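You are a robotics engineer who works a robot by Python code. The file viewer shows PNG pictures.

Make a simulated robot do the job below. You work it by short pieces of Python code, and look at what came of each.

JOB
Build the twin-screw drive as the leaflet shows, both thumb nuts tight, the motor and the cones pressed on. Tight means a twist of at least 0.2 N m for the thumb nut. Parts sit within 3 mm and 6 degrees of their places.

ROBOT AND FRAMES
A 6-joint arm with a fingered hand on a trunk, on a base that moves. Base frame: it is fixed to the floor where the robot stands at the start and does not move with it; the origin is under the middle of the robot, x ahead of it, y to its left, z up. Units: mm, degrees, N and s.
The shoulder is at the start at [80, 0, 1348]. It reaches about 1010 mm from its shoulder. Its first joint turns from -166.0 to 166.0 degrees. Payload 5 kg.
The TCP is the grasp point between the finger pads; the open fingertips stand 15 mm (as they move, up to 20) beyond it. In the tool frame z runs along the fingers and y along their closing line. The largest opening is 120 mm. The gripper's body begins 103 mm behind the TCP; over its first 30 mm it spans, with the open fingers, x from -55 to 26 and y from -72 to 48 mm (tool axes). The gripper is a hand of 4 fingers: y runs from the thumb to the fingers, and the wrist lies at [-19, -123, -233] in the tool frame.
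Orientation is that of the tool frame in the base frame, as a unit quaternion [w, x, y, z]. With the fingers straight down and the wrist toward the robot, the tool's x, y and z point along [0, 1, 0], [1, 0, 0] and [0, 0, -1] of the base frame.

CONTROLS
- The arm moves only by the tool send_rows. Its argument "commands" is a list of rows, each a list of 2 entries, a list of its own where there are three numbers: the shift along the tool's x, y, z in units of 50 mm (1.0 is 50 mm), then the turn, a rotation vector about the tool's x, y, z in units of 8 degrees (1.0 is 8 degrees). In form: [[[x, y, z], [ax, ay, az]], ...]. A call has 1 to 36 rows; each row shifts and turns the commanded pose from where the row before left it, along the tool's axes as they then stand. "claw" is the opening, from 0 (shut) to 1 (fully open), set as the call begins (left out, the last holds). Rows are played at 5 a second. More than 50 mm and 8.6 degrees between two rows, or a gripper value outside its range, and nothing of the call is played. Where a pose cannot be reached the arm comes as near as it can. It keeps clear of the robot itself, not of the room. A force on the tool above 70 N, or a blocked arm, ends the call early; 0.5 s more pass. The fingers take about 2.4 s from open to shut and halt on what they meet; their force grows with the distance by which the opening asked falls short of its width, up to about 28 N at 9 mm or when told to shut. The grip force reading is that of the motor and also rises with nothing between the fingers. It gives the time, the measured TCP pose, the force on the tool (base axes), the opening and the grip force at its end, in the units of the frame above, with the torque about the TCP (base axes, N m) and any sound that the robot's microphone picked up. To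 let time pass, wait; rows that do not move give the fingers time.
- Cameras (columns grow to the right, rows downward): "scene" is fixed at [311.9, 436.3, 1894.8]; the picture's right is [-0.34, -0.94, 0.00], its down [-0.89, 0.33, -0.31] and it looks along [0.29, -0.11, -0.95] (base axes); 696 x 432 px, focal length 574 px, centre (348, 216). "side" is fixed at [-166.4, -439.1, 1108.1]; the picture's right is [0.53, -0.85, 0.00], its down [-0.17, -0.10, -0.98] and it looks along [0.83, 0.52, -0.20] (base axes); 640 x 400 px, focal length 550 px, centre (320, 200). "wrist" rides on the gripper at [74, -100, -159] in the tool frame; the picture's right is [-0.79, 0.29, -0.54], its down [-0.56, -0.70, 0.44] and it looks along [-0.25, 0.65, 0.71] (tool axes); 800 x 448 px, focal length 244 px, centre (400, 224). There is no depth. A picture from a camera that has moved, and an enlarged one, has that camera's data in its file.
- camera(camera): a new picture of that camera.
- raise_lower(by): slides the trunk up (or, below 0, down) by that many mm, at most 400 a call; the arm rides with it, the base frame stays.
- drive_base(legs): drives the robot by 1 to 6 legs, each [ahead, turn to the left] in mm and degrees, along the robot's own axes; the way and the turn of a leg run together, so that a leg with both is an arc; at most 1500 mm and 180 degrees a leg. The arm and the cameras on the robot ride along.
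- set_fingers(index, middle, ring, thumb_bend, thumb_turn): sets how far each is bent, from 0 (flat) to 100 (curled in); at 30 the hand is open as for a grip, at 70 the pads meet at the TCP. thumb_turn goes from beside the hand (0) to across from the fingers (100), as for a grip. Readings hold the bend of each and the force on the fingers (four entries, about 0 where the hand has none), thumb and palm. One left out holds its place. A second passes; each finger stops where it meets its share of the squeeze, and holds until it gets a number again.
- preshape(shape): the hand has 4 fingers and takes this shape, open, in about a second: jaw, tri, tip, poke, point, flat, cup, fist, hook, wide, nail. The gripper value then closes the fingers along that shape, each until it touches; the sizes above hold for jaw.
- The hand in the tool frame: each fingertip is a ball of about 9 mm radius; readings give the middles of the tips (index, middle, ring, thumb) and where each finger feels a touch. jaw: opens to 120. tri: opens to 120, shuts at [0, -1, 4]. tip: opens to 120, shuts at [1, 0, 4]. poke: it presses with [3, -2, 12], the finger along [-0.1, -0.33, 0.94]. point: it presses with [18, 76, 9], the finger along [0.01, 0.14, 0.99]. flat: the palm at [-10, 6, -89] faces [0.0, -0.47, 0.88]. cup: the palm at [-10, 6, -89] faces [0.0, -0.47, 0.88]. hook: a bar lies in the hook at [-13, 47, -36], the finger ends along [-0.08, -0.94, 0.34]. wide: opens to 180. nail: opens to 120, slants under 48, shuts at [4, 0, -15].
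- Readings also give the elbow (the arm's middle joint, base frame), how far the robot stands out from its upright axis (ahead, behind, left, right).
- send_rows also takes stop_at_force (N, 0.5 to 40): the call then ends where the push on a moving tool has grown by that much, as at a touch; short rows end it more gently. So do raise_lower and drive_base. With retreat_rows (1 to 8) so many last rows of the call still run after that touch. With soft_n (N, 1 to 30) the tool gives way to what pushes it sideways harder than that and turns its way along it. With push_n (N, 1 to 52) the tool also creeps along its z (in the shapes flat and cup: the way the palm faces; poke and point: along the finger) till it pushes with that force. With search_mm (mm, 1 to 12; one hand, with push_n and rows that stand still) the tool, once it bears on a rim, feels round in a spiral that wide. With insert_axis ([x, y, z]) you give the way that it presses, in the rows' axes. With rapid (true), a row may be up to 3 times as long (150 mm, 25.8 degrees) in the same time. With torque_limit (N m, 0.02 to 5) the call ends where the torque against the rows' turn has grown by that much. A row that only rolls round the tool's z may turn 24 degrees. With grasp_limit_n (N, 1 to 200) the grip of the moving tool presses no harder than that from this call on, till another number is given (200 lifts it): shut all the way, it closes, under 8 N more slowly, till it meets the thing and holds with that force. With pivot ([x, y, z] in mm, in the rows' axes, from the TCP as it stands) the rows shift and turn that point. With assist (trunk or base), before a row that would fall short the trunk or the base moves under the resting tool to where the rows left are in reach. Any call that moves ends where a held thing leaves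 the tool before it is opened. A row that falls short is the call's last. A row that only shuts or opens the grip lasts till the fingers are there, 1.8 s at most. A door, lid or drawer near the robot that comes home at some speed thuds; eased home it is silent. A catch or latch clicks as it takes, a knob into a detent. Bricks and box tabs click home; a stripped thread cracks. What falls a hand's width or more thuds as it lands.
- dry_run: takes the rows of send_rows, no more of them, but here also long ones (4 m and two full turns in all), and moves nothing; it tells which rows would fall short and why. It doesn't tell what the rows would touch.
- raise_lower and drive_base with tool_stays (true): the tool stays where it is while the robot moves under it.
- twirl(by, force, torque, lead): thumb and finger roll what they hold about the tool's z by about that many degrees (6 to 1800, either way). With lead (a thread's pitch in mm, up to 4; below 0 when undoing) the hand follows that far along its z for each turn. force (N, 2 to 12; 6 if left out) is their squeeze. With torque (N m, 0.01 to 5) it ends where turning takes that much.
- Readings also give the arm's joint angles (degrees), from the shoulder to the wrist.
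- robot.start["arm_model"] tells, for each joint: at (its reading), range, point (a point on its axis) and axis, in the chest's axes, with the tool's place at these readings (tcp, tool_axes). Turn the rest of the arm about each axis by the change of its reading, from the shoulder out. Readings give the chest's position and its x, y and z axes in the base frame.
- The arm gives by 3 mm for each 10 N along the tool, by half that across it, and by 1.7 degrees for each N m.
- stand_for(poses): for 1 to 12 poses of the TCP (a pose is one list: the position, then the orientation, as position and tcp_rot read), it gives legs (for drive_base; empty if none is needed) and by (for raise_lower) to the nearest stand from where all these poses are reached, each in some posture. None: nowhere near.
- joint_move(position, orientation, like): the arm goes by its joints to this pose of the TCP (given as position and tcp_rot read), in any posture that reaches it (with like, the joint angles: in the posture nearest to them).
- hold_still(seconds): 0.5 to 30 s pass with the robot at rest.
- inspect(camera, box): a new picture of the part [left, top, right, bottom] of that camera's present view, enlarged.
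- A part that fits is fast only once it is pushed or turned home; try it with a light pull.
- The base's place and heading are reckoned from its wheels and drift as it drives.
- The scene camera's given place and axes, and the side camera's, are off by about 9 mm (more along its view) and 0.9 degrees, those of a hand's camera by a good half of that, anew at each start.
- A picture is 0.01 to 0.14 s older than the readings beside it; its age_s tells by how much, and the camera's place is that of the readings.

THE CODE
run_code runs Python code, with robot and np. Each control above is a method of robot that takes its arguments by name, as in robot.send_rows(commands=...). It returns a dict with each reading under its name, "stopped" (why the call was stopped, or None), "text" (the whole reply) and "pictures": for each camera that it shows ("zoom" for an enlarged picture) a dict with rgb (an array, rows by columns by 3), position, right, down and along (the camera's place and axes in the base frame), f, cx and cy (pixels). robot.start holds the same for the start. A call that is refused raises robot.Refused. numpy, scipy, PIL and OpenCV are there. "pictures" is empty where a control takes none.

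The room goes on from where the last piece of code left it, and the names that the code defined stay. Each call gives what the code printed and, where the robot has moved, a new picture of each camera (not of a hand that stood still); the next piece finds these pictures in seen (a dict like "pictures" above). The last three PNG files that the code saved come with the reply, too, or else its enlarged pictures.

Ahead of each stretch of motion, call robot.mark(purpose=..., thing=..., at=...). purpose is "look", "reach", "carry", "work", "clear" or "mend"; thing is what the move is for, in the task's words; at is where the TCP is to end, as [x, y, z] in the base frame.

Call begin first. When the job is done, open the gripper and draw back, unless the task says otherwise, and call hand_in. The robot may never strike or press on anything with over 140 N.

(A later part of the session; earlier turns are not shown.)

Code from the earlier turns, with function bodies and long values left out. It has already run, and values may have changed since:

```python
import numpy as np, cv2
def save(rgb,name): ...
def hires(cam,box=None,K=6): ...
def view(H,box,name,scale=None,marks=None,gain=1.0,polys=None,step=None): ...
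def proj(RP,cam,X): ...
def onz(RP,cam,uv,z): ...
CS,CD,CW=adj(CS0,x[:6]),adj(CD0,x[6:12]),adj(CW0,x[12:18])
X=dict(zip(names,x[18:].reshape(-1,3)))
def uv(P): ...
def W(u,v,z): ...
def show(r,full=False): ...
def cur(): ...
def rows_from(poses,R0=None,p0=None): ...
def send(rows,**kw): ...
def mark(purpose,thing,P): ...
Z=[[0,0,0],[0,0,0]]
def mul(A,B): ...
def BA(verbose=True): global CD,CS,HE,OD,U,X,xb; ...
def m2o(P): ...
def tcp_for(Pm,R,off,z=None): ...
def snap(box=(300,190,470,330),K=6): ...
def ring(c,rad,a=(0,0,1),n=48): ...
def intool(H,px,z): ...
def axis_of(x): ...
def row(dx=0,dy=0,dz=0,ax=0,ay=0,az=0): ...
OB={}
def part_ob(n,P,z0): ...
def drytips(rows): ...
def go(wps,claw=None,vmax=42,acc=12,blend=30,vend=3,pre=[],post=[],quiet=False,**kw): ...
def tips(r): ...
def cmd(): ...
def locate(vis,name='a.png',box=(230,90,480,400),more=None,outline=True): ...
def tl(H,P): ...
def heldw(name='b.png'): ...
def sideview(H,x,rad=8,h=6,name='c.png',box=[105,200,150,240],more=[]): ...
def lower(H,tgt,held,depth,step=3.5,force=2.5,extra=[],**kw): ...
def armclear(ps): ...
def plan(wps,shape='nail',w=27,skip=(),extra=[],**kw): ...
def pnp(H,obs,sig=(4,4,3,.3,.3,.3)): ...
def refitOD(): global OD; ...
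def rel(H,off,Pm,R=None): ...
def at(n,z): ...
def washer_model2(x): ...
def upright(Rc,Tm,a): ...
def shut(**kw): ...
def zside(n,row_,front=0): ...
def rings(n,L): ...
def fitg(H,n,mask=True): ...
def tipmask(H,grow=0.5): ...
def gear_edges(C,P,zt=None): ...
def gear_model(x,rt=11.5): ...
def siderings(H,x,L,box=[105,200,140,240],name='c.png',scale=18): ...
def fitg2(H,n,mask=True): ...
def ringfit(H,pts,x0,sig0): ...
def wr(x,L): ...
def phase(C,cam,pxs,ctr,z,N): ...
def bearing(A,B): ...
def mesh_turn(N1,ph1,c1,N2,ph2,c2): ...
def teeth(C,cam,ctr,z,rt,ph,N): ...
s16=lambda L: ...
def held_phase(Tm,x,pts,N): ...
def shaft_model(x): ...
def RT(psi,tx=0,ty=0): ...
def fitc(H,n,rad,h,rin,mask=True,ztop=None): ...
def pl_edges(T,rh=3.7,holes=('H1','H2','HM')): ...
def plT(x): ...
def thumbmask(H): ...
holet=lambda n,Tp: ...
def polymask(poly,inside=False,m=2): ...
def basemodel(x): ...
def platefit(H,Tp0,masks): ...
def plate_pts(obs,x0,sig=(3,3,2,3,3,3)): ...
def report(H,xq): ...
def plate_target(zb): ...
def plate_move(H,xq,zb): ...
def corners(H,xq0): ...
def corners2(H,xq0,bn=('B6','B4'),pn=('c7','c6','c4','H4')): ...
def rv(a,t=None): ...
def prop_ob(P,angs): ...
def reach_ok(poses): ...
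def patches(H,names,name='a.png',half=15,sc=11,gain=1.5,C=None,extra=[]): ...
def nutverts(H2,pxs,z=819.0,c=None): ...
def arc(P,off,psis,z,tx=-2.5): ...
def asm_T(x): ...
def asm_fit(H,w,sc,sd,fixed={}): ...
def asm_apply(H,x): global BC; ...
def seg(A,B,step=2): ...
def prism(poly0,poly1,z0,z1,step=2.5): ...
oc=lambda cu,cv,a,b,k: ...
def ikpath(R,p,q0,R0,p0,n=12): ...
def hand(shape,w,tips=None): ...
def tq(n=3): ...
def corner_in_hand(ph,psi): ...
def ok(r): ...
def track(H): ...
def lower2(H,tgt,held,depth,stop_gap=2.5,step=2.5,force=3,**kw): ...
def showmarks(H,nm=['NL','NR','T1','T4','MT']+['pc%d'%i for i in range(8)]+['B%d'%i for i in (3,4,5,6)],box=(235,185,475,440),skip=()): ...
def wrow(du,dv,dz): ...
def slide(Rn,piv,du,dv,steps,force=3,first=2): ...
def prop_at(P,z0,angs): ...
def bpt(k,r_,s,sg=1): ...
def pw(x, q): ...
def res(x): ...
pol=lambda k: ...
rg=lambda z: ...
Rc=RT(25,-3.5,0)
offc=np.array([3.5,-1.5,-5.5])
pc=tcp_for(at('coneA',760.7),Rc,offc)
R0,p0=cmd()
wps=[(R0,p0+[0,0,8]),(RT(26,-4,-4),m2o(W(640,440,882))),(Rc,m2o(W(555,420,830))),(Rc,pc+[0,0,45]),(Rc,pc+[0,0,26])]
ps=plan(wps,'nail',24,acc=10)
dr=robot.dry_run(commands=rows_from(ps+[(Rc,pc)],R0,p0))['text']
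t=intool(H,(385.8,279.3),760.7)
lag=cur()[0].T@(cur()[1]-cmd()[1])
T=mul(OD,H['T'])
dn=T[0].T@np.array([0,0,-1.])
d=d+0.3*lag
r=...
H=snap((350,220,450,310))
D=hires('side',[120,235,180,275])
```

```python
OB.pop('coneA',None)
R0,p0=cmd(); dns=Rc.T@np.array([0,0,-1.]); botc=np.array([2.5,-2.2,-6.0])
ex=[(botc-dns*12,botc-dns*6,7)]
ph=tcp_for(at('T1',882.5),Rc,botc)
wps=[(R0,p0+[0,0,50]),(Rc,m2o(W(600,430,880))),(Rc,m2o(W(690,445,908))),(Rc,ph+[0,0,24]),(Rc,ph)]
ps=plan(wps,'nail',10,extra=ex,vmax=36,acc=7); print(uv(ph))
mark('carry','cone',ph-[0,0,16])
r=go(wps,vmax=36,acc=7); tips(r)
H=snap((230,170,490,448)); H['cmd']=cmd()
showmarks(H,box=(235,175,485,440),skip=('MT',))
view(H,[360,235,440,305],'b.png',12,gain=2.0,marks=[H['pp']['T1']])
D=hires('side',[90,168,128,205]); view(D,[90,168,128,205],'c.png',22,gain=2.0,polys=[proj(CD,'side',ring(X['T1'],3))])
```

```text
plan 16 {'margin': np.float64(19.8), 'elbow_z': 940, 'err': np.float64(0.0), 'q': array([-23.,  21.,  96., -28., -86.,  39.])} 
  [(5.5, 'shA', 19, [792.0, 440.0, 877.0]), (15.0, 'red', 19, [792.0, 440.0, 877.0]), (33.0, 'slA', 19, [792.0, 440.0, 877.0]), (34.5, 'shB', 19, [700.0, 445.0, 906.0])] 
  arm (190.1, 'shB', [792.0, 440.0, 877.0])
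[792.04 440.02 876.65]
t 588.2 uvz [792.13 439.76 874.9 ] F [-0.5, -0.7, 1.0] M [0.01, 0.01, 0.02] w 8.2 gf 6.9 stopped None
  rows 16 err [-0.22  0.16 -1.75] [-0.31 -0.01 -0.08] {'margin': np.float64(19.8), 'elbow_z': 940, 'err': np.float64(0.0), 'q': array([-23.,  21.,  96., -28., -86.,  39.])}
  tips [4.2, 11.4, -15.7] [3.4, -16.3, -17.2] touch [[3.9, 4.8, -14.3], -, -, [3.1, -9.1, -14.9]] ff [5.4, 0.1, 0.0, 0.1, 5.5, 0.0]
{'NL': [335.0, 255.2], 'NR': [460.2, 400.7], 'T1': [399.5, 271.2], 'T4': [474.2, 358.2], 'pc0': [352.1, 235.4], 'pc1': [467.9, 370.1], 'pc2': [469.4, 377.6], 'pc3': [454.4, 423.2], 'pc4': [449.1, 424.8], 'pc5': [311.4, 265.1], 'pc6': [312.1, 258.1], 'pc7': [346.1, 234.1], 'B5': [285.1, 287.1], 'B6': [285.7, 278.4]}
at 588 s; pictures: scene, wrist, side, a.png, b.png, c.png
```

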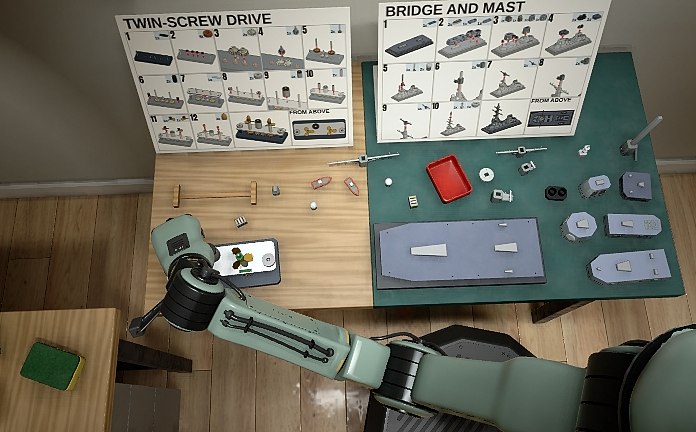

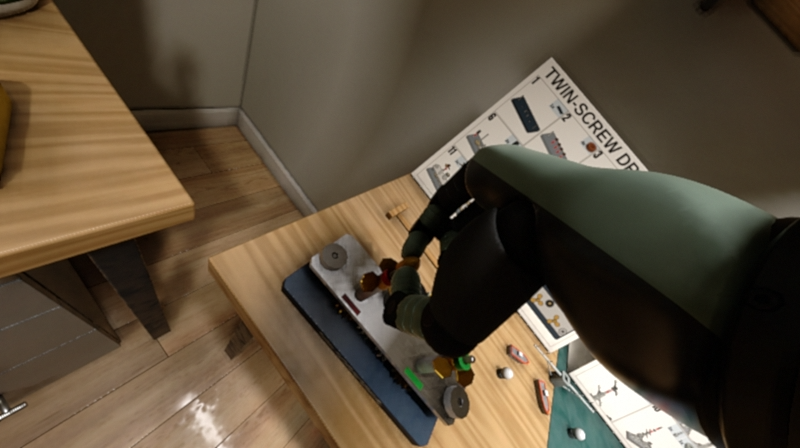

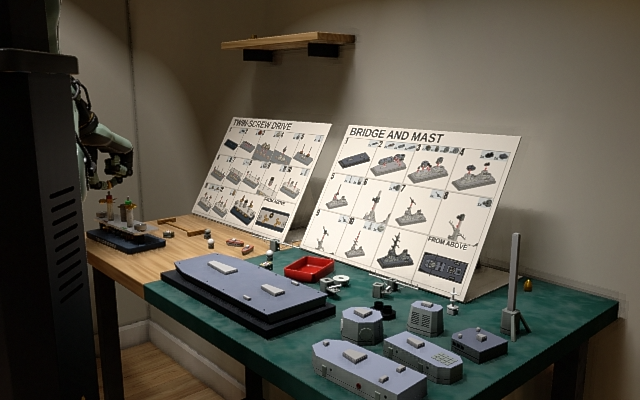

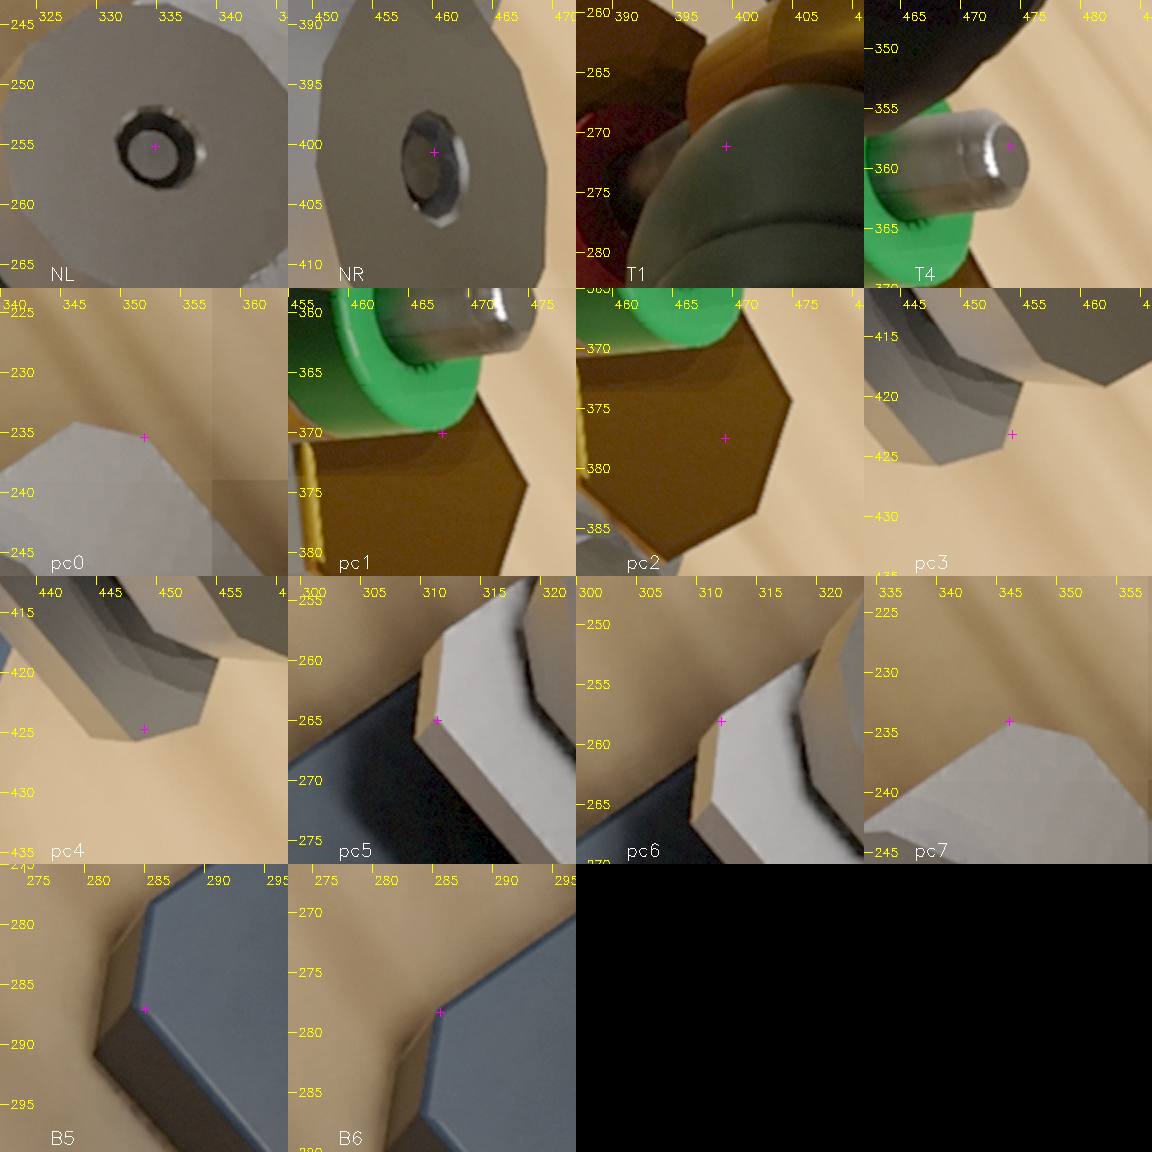

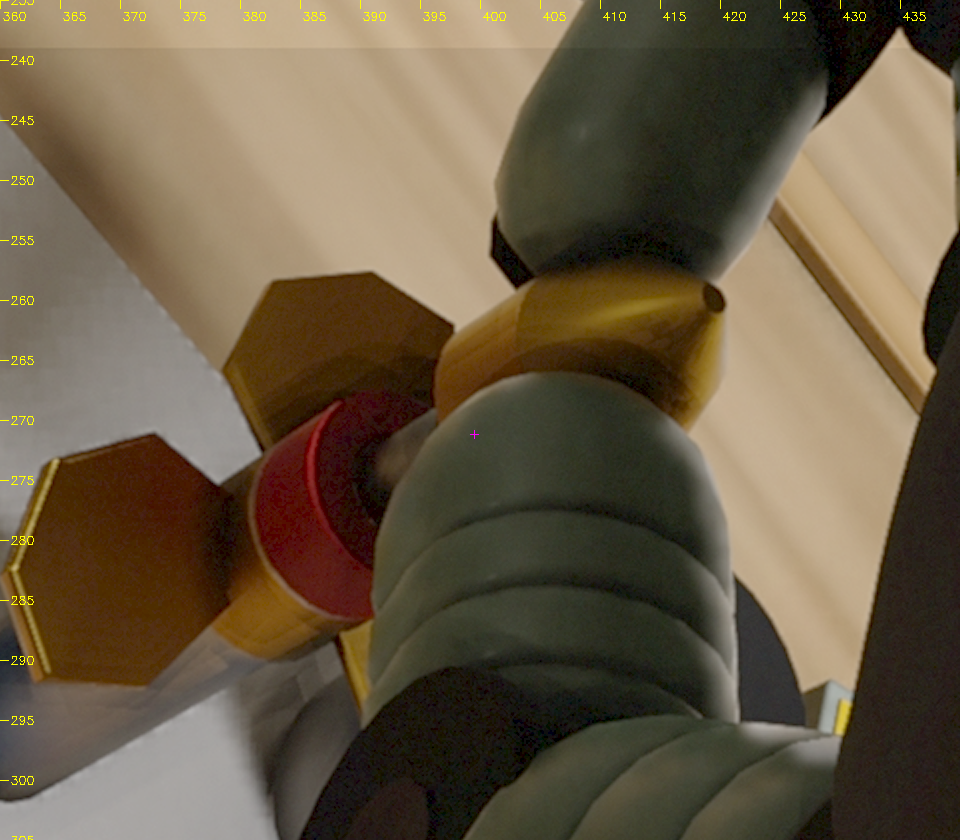

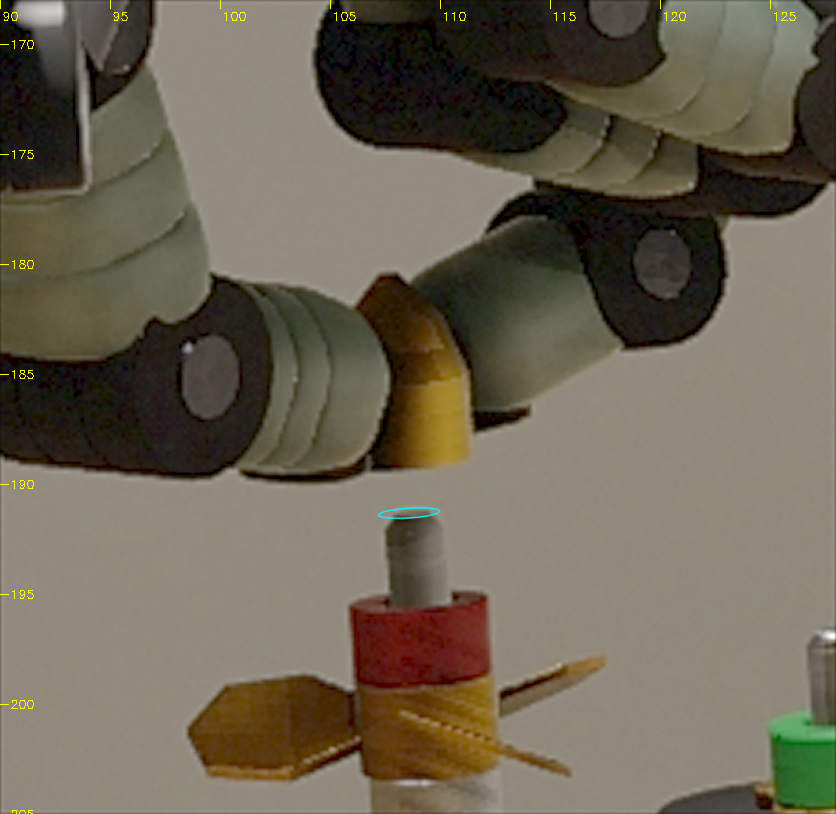

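```python
pnp(H,{'T4':(474.3,359.35),'pc0':(352.0,235.35),'pc7':(346.2,234.15),'pc3':(453.55,424.45),'pc4':(448.35,425.8),'pc5':(311.3,264.85),'pc6':(311.95,257.6),'B5':(284.2,286.7),'B6':(285.4,278.2)})
so=np.array([0.17,0.2])
pts=[('wrist',0,19.6,[(419.5,259.9)],0.2),
('wrist',7,0,[(396.2,267),(397,263.8),(396.6,270.2)],0.25),
('wrist',7,8.5,[(403,262),(404,258.7)],0.4),
('side',0,0,[np.array([108.2,188.9])-so],0.08),('side',0,19.6,[np.array([107.75,180.5])-so],0.08)]
a0=-dns; x0=list(botc)+[np.degrees(np.arctan2(a0[0],-a0[2])),np.degrees(np.arctan2(a0[1],-a0[2]))]
xs=ringfit(H,pts,x0,np.array([3,3,3,4,4]))
a=axis_of(xs); T=H['Tm']; print('bottom',uv(T[1]+T[0]@xs[:3]),'top',uv(T[1]+T[0]@(xs[:3]+a*19.6)),'pin',uv(X['T1']),'tilt',np.degrees(np.arccos((T[0]@a)[2])), uv(cur()[1])-uv(cmd()[1]))
L=[(7,0),(7,8.5),(1,19.6)]
view(H,[360,235,440,305],'b.png',12,gain=2.2,polys=[proj(HE,'wrist',ring(xs[:3]+a*z,q,a)) for q,z in L]+[proj(H['C2'],'wrist',ring(at('T1',z),q)) for q,z in ((7,866.3),(7,858.5),(3,874))])
```

```text
pnp [ 0.53  0.18 -0.66 -0.36 -0.09  0.19] [-0.1 -0.1  0.1 -0.  -0.1 -0.2  0.1 -0.1 -0.   0.1 -0.1 -0.  -0.1  0.2  0.4  0.1 -0.2 -0.2]
  x [ 3.31 -3.38 -7.54 -1.49  4.07] sd [0.2  0.29 0.15 0.87 1.02] res [ 0.9 -0.4  0.3 -0.2  0.6 -0.3  0.  -0.2  0.6 -0.9  0.8]
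bottom [797.01 433.63 881.54] top [796.8  433.92 901.14] pin [796.88 434.43 875.4 ] tilt 1.0432829786584097 [-0.09  0.18 -1.59]
at 588 s; pictures: scene, wrist, side, b.png
```

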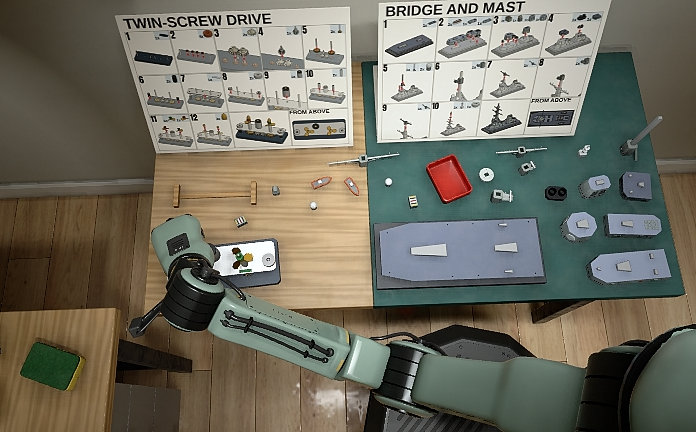

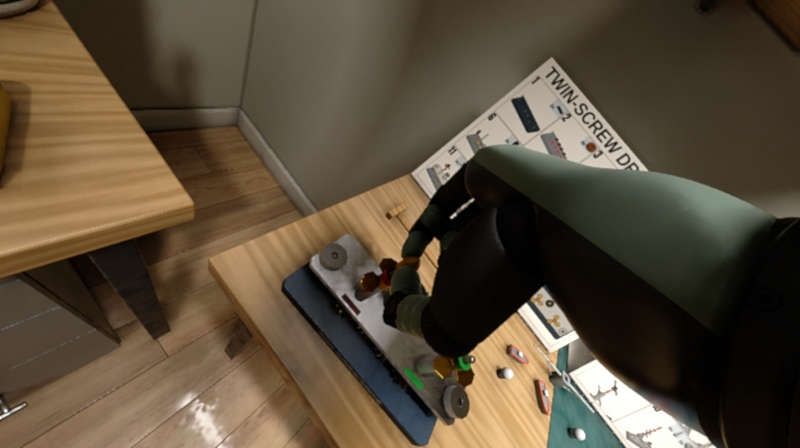

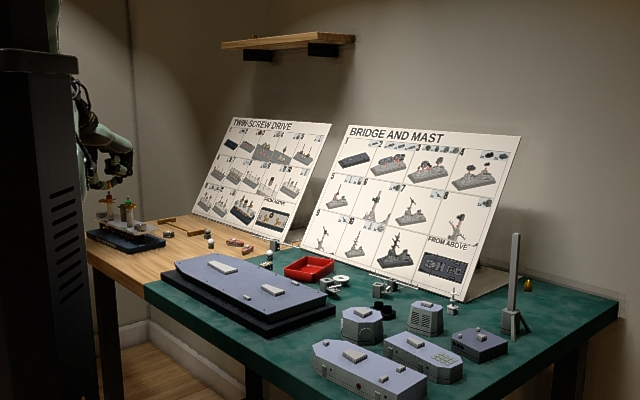

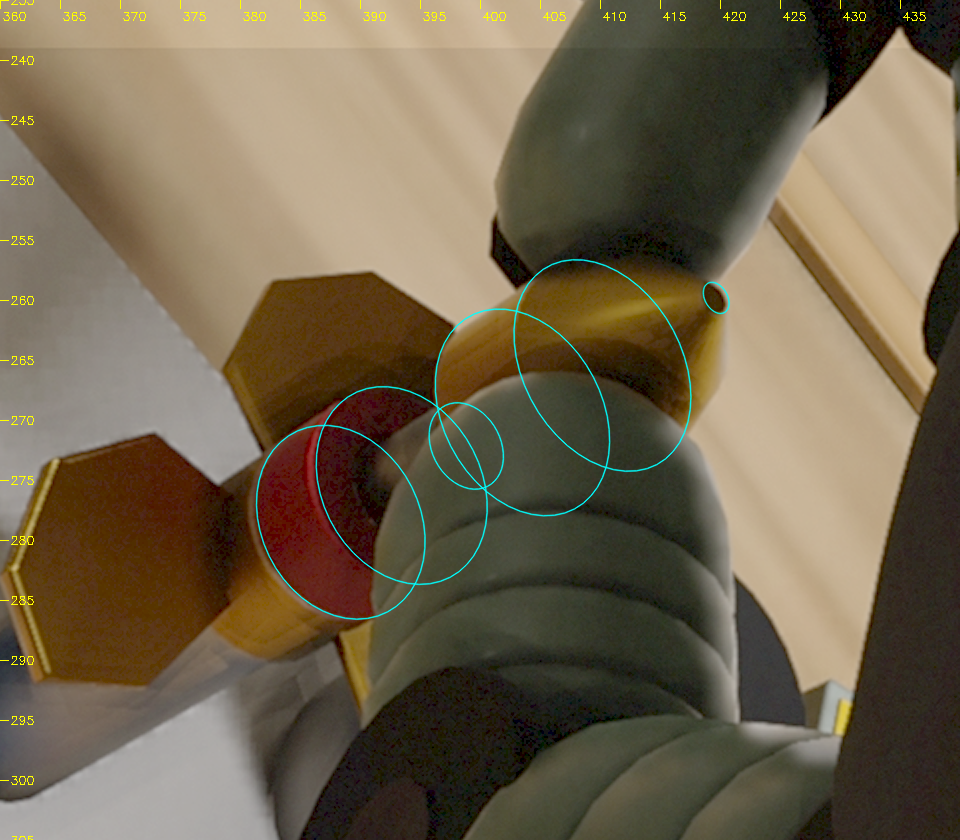

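```python
r=slide(cmd()[0],xs,0.1,0.6,[2.5,2.5,2.5,2.5,2.5,2.5])
def conecheck(n,box):
    D=hires('side',box); view(D,box,'c.png',24,gain=2.0,polys=[proj(CD,'side',ring(at(n,z),q))+so for q,z in ((7,866.4),(1,886.0))])
    H2=snap((360,235,440,305)); view(H2,[360,235,440,305],'b.png',12,gain=2.2)
conecheck('T1',[92,176,128,208])
```

```text
t 590.1 uvz [793.39 441.77 859.8 ] F [-0.4, 0.8, 3.4] M [0.05, -0.02, -0.01] w 8.4 gf 6.4 stopped None
  tips [4.2, 11.4, -15.7] [3.4, -16.3, -17.2] touch [[3.3, 5.0, -13.1], -, -, [2.9, -9.3, -15.0]] ff [6.6, 0.0, 0.1, 0.1, 6.7, 0.0]
  went [  1.3   2.  -15.1]
at 590 s; pictures: scene, wrist, side, c.png, b.png
```

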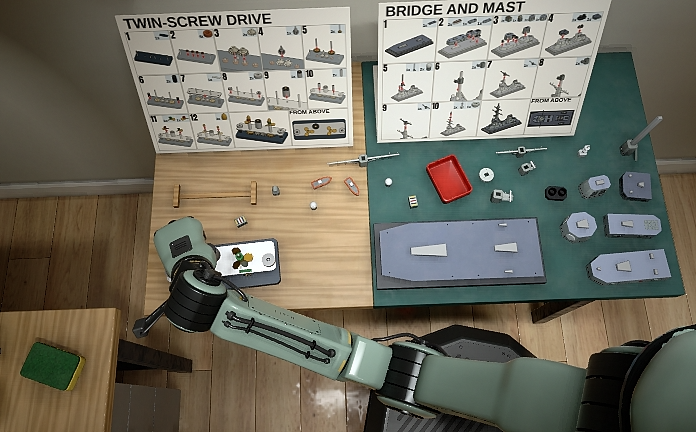

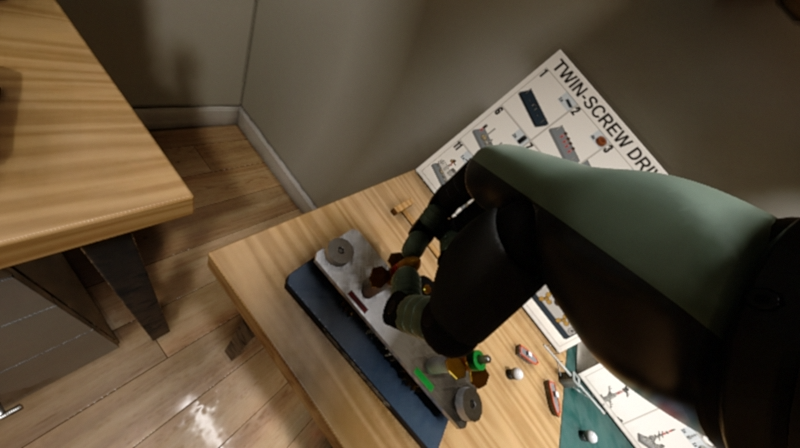

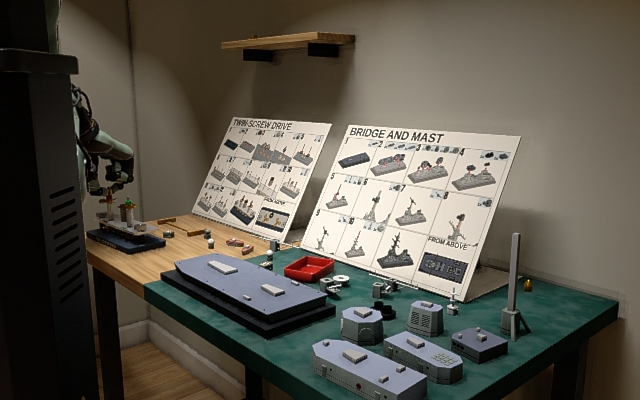

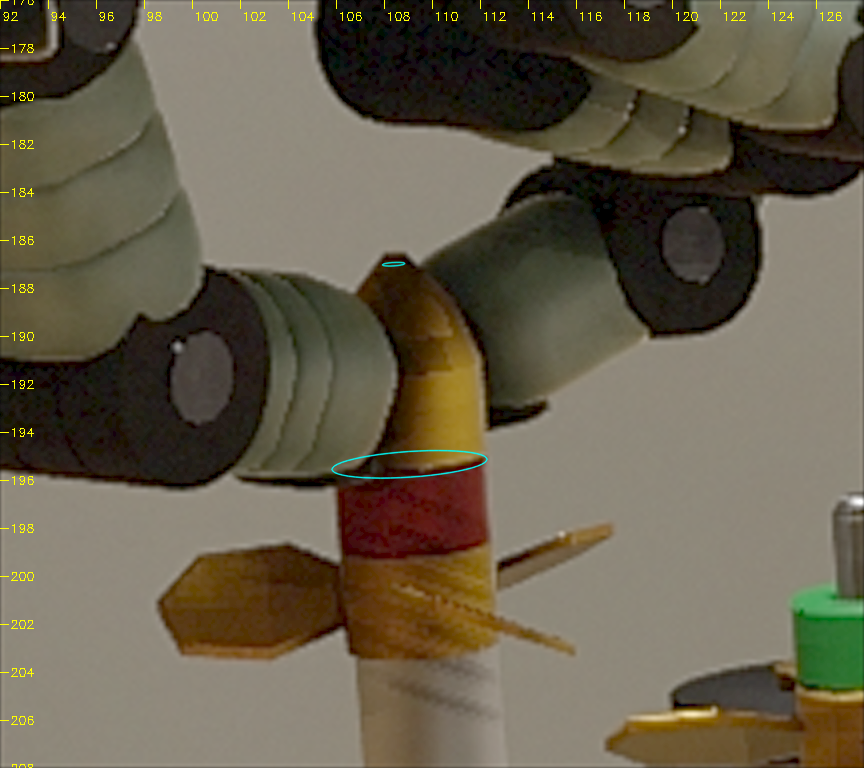

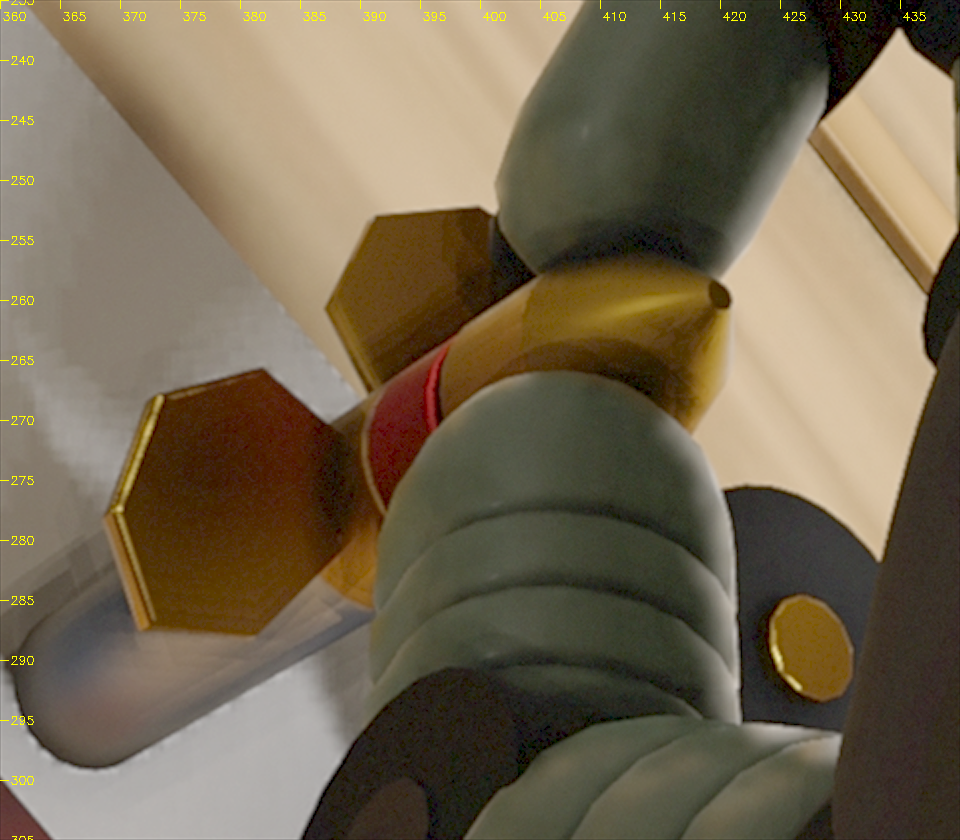

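```python
mark('work','cone',cur()[1]-[0,0,1])
r=send([Z]+[wrow(0,0,-1.8)]*9,stop_at_force=19,grasp_limit_n=15,claw=0); show(r); tips(r); print(r['text'][-200:])
conecheck('T1',[92,176,128,208])
```

```text
t 592.6 uvz [795.77 439.98 855.  ] F [-2.6, 2.4, 20.3] M [-0.04, 0.1, -0.04] w 2.9 gf 15.7 stopped None
  tips [6.8, 5.4, -18.1] [4.2, -10.4, -20.0] touch [-, -, -, [2.2, -5.2, -11.4]] ff [0.0, 0.0, 0.0, 0.1, 35.6, 0.0]
y, heading: [154.5, 149.2, 30.0]
stands out: [738.0, 296.0, 338.0, 338.0]
chest position: [148.8, 146.3, 1348.1]
chest axes: [[0.8664, 0.4994, 0.0022], [-0.4994, 0.8664, 0.0], [-0.0018, -0.0011, 1.0]]
at 593 s; pictures: scene, wrist, side, c.png, b.png
```

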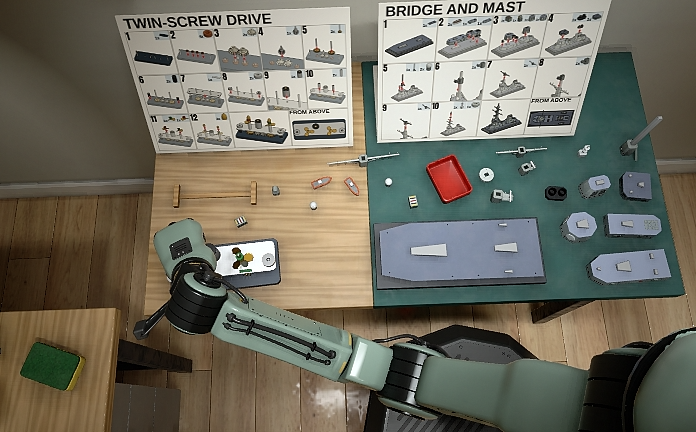

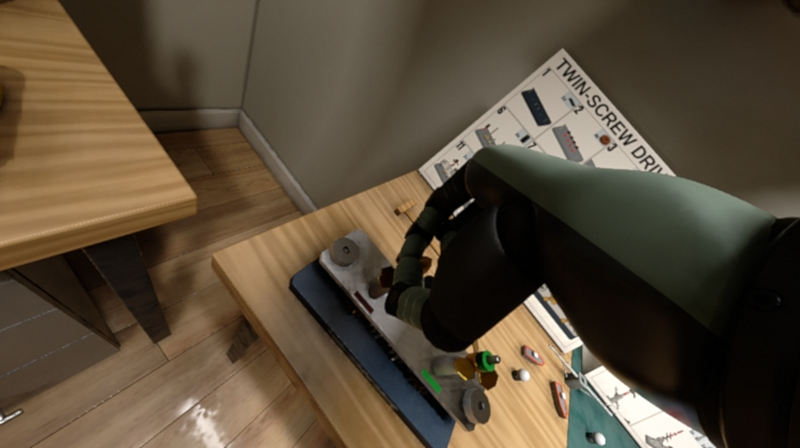

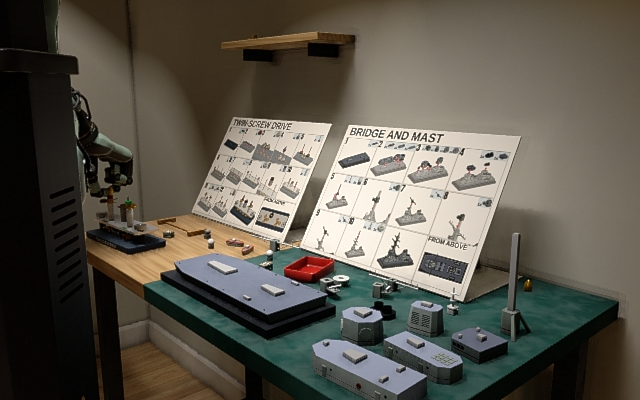

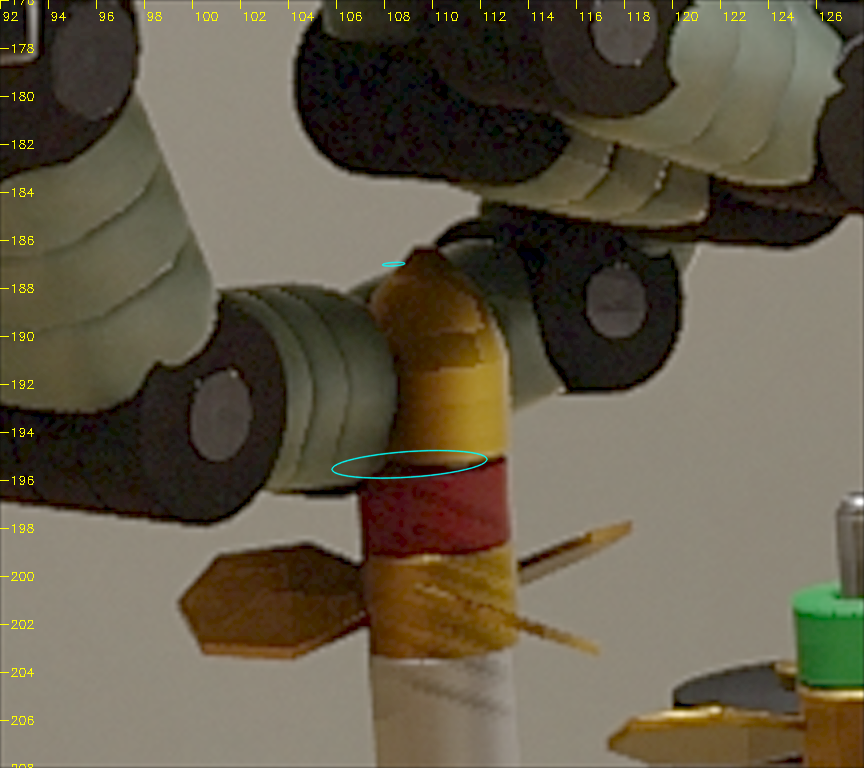

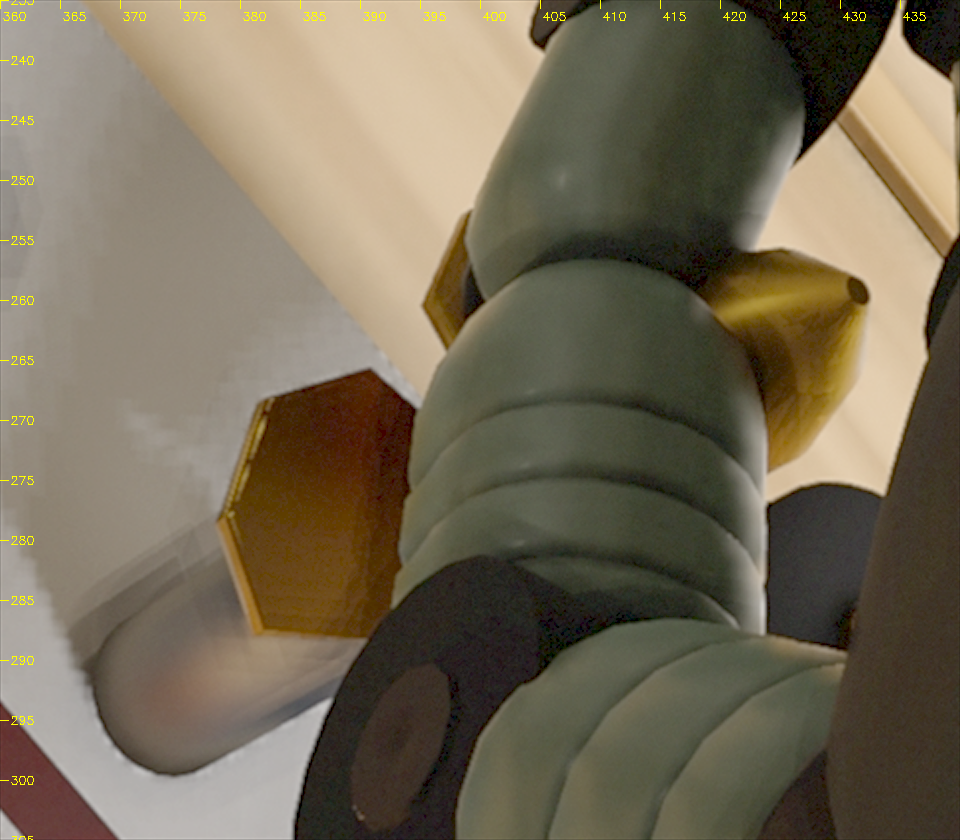

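```python
R0,p0=cmd(); print(uv(p0))
mark('mend','cone',p0+[0,0,861.5-p0[2]])
dz=861.5-p0[2]
r=send([wrow(0,0,dz*k) for k in (.35,.35,.3)]); show(r); tips(r)
r=send([Z,Z],claw=24/120,grasp_limit_n=7); show(r); tips(r)
conecheck('T1',[92,176,128,208])
```

```text
[792.38 440.44 843.91]
t 593.7 uvz [793.54 438.9  857.9 ] F [-2.5, 3.9, -2.6] M [-0.03, -0.07, -0.01] w 0.0 gf 14.9 stopped None
  tips [11.5, 1.0, -16.0] [4.5, -8.2, -17.1] touch None ff [0.0, 0.0, 0.0, 0.0, 0.0, 0.0]
t 596.0 uvz [792.72 440.62 858.4 ] F [-0.4, 0.2, -1.2] M [-0.02, 0.03, 0.04] w 24.0 gf 0.0 stopped None
  tips [3.4, 20.8, -13.9] [2.8, -21.4, -16.3] touch None ff [0.1, 0.0, 0.0, 0.1, 0.0, 0.0]
at 596 s; pictures: scene, wrist, side, c.png, b.png
```

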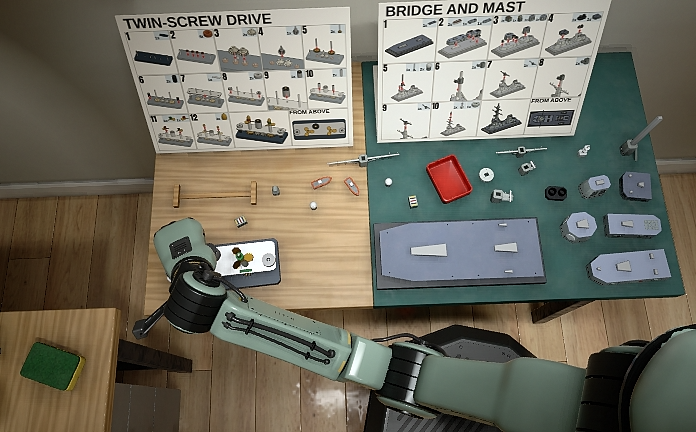

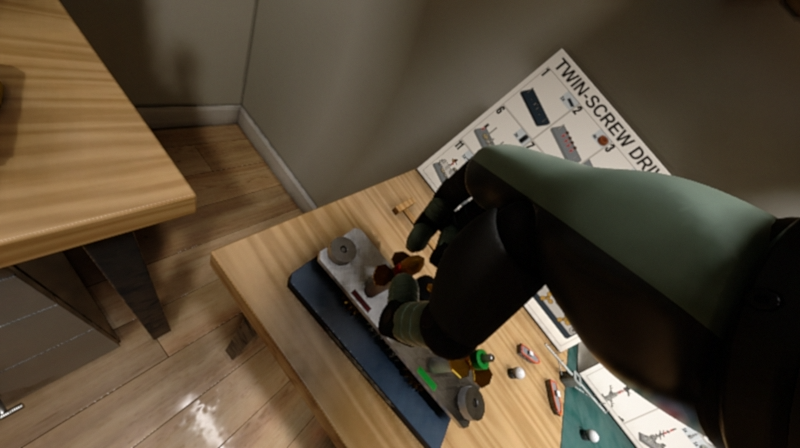

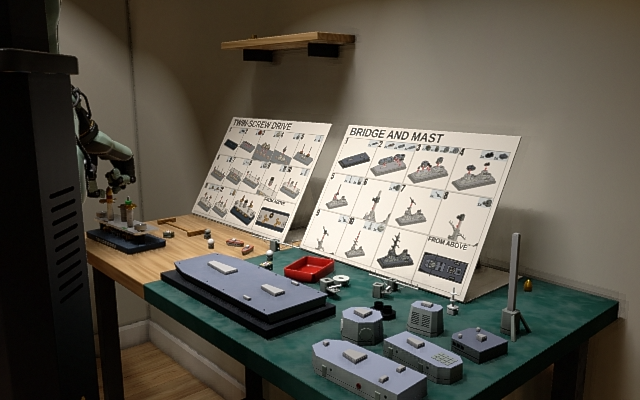

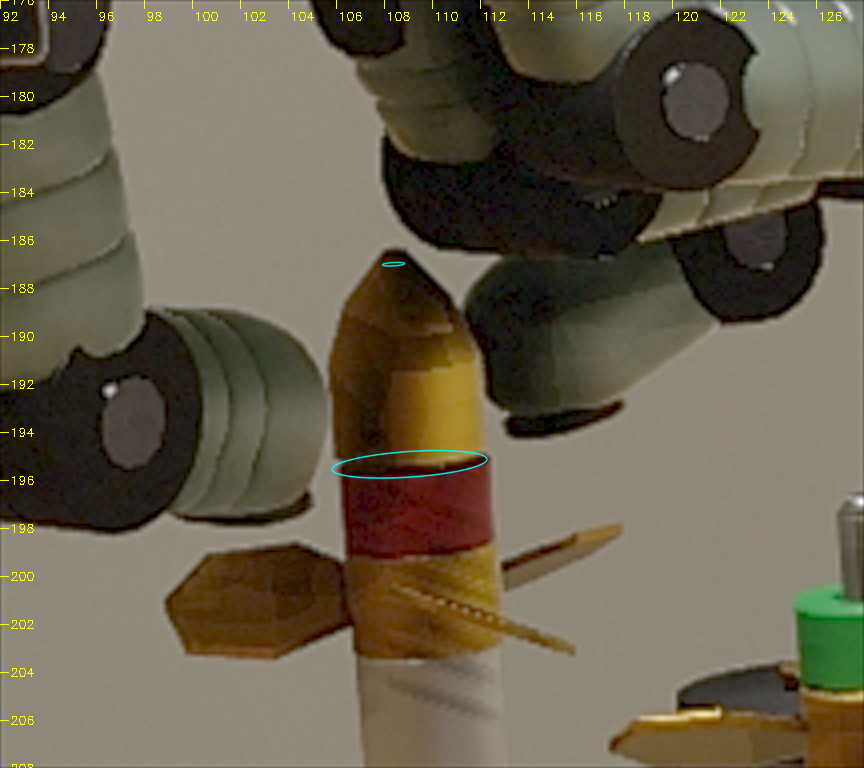

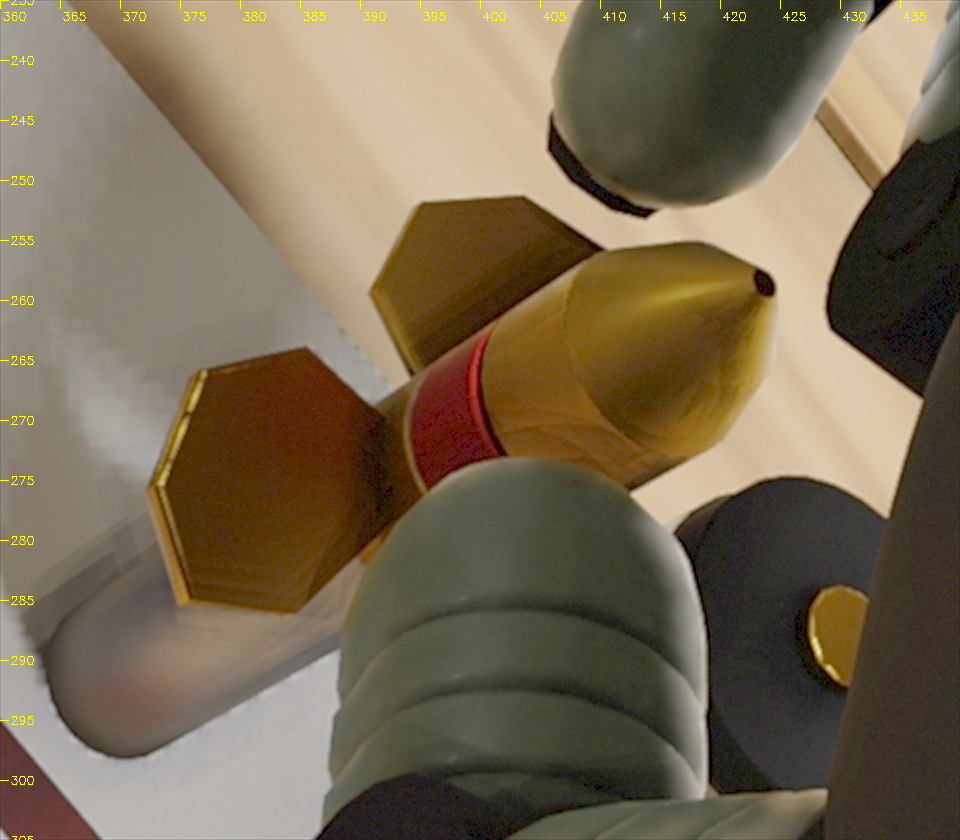

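```python
H=snap((230,170,490,448)); H['cmd']=cmd()
tip=intool(H,(423.7,258.6),887.2); print('tip in tool',tip, uv(onz(H['C'],'wrist',(423.7,258.6),887.2)))
showmarks(H,box=(235,175,485,440),skip=('MT','T1'))
```

```text
tip in tool [  1.53  -1.26 -29.97] [796.49 434.35 887.2 ]
{'NL': [343.3, 248.7], 'NR': [475.5, 402.0], 'pc0': [360.0, 229.1], 'pc1': [481.3, 369.9], 'pc2': [483.2, 377.7], 'pc3': [469.5, 425.8], 'pc4': [464.1, 427.5], 'pc5': [318.7, 259.0], 'pc6': [319.3, 251.8], 'pc7': [353.9, 227.6], 'B5': [290.9, 282.4], 'B6': [291.4, 273.3]}
at 596 s; pictures: scene, wrist, side, a.png
```

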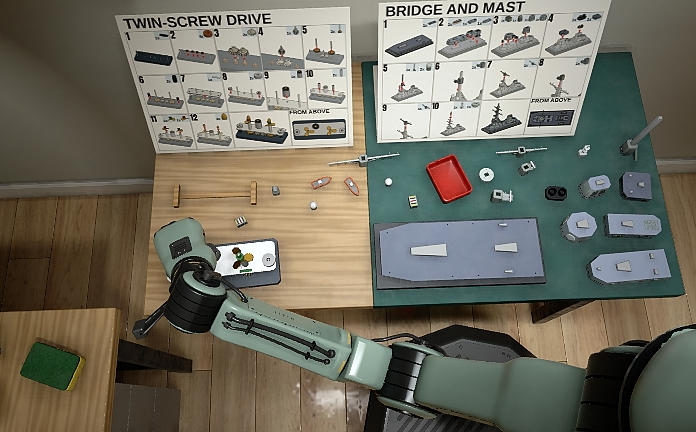

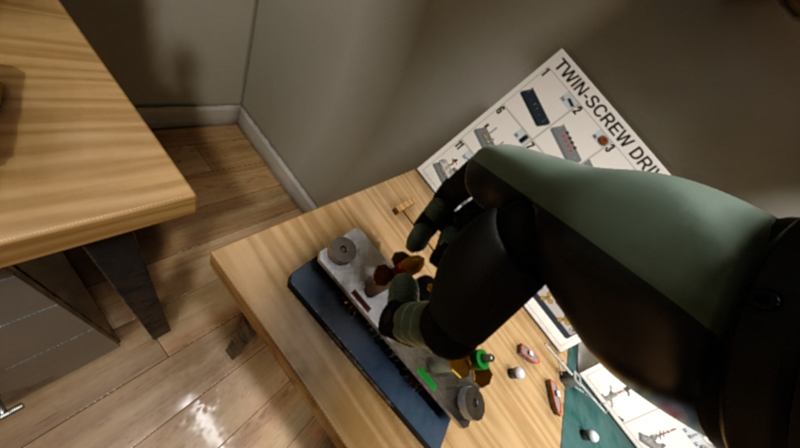

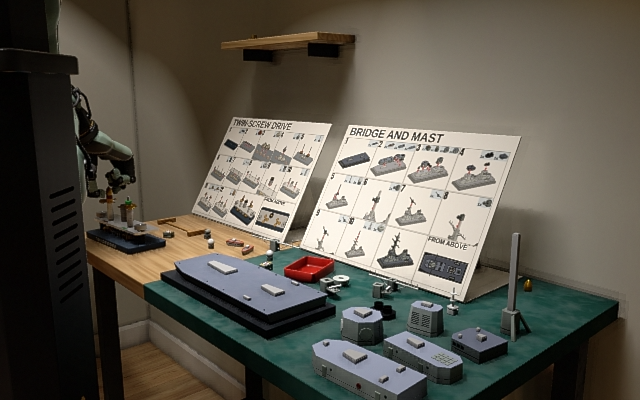

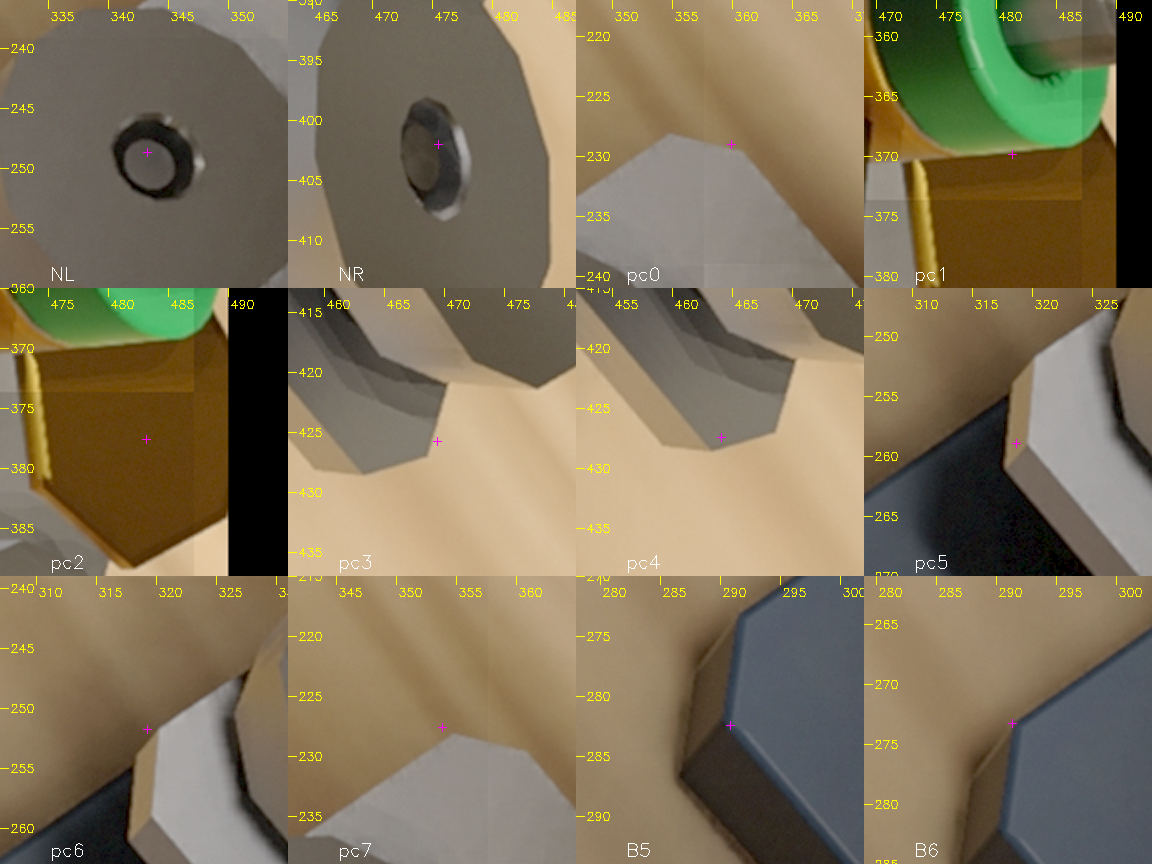

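```python
r=send([row(-2.1,0.5,-2.0)])
r=send([Z,Z],claw=0,grasp_limit_n=7); show(r); tips(r)
if r['finger forces'][0]<4: r=send([Z,Z],claw=0,grasp_limit_n=7); show(r); tips(r)
D0=hires('side',[92,176,128,208]); im0=view(D0,[98,180,122,208],None,26,gain=2.0,polys=[proj(CD,'side',ring(at('T1',z),q))+so for q,z in ((7,866.4),(1,886.0))])
pA=cur()[1]
r=send([wrow(0,0,1.1)]*4,stop_at_force=3.5); show(r); tips(r); print('rose',cur()[1][2]-pA[2])
D1=hires('side',[92,176,128,208]); im1=view(D1,[98,180,122,208],None,26,gain=2.0,polys=[proj(CD,'side',ring(at('T1',z),q))+so for q,z in ((7,866.4),(1,886.0))])
save(np.hstack([im0,im1]),'c.png')
H2=snap((360,235,440,305)); view(H2,[360,235,440,305],'b.png',12,gain=2.2)
```

```text
t 598.3 uvz [790.32 442.   861.8 ] F [0.7, -0.5, 0.8] M [0.0, -0.04, 0.02] w 8.2 gf 7.1 stopped None
  tips [5.4, 11.2, -14.6] [2.4, -16.9, -16.7] touch [[4.1, 4.0, -11.6], -, -, [3.5, -8.4, -14.0]] ff [5.2, 0.0, 0.0, 0.0, 4.7, 0.0]
t 599.4 uvz [790.82 440.9  865.3 ] F [-0.7, 0.5, -2.1] M [-0.04, 0.02, 0.03] w 7.5 gf 7.8 stopped None
  tips [5.4, 11.2, -14.6] [3.6, -15.8, -16.7] touch [[4.5, 4.3, -11.3], -, -, [4.9, -8.5, -11.3]] ff [4.0, 0.1, 0.1, 0.1, 3.8, 0.1]
rose 3.5
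at 599 s; pictures: scene, wrist, side, c.png, b.png
```

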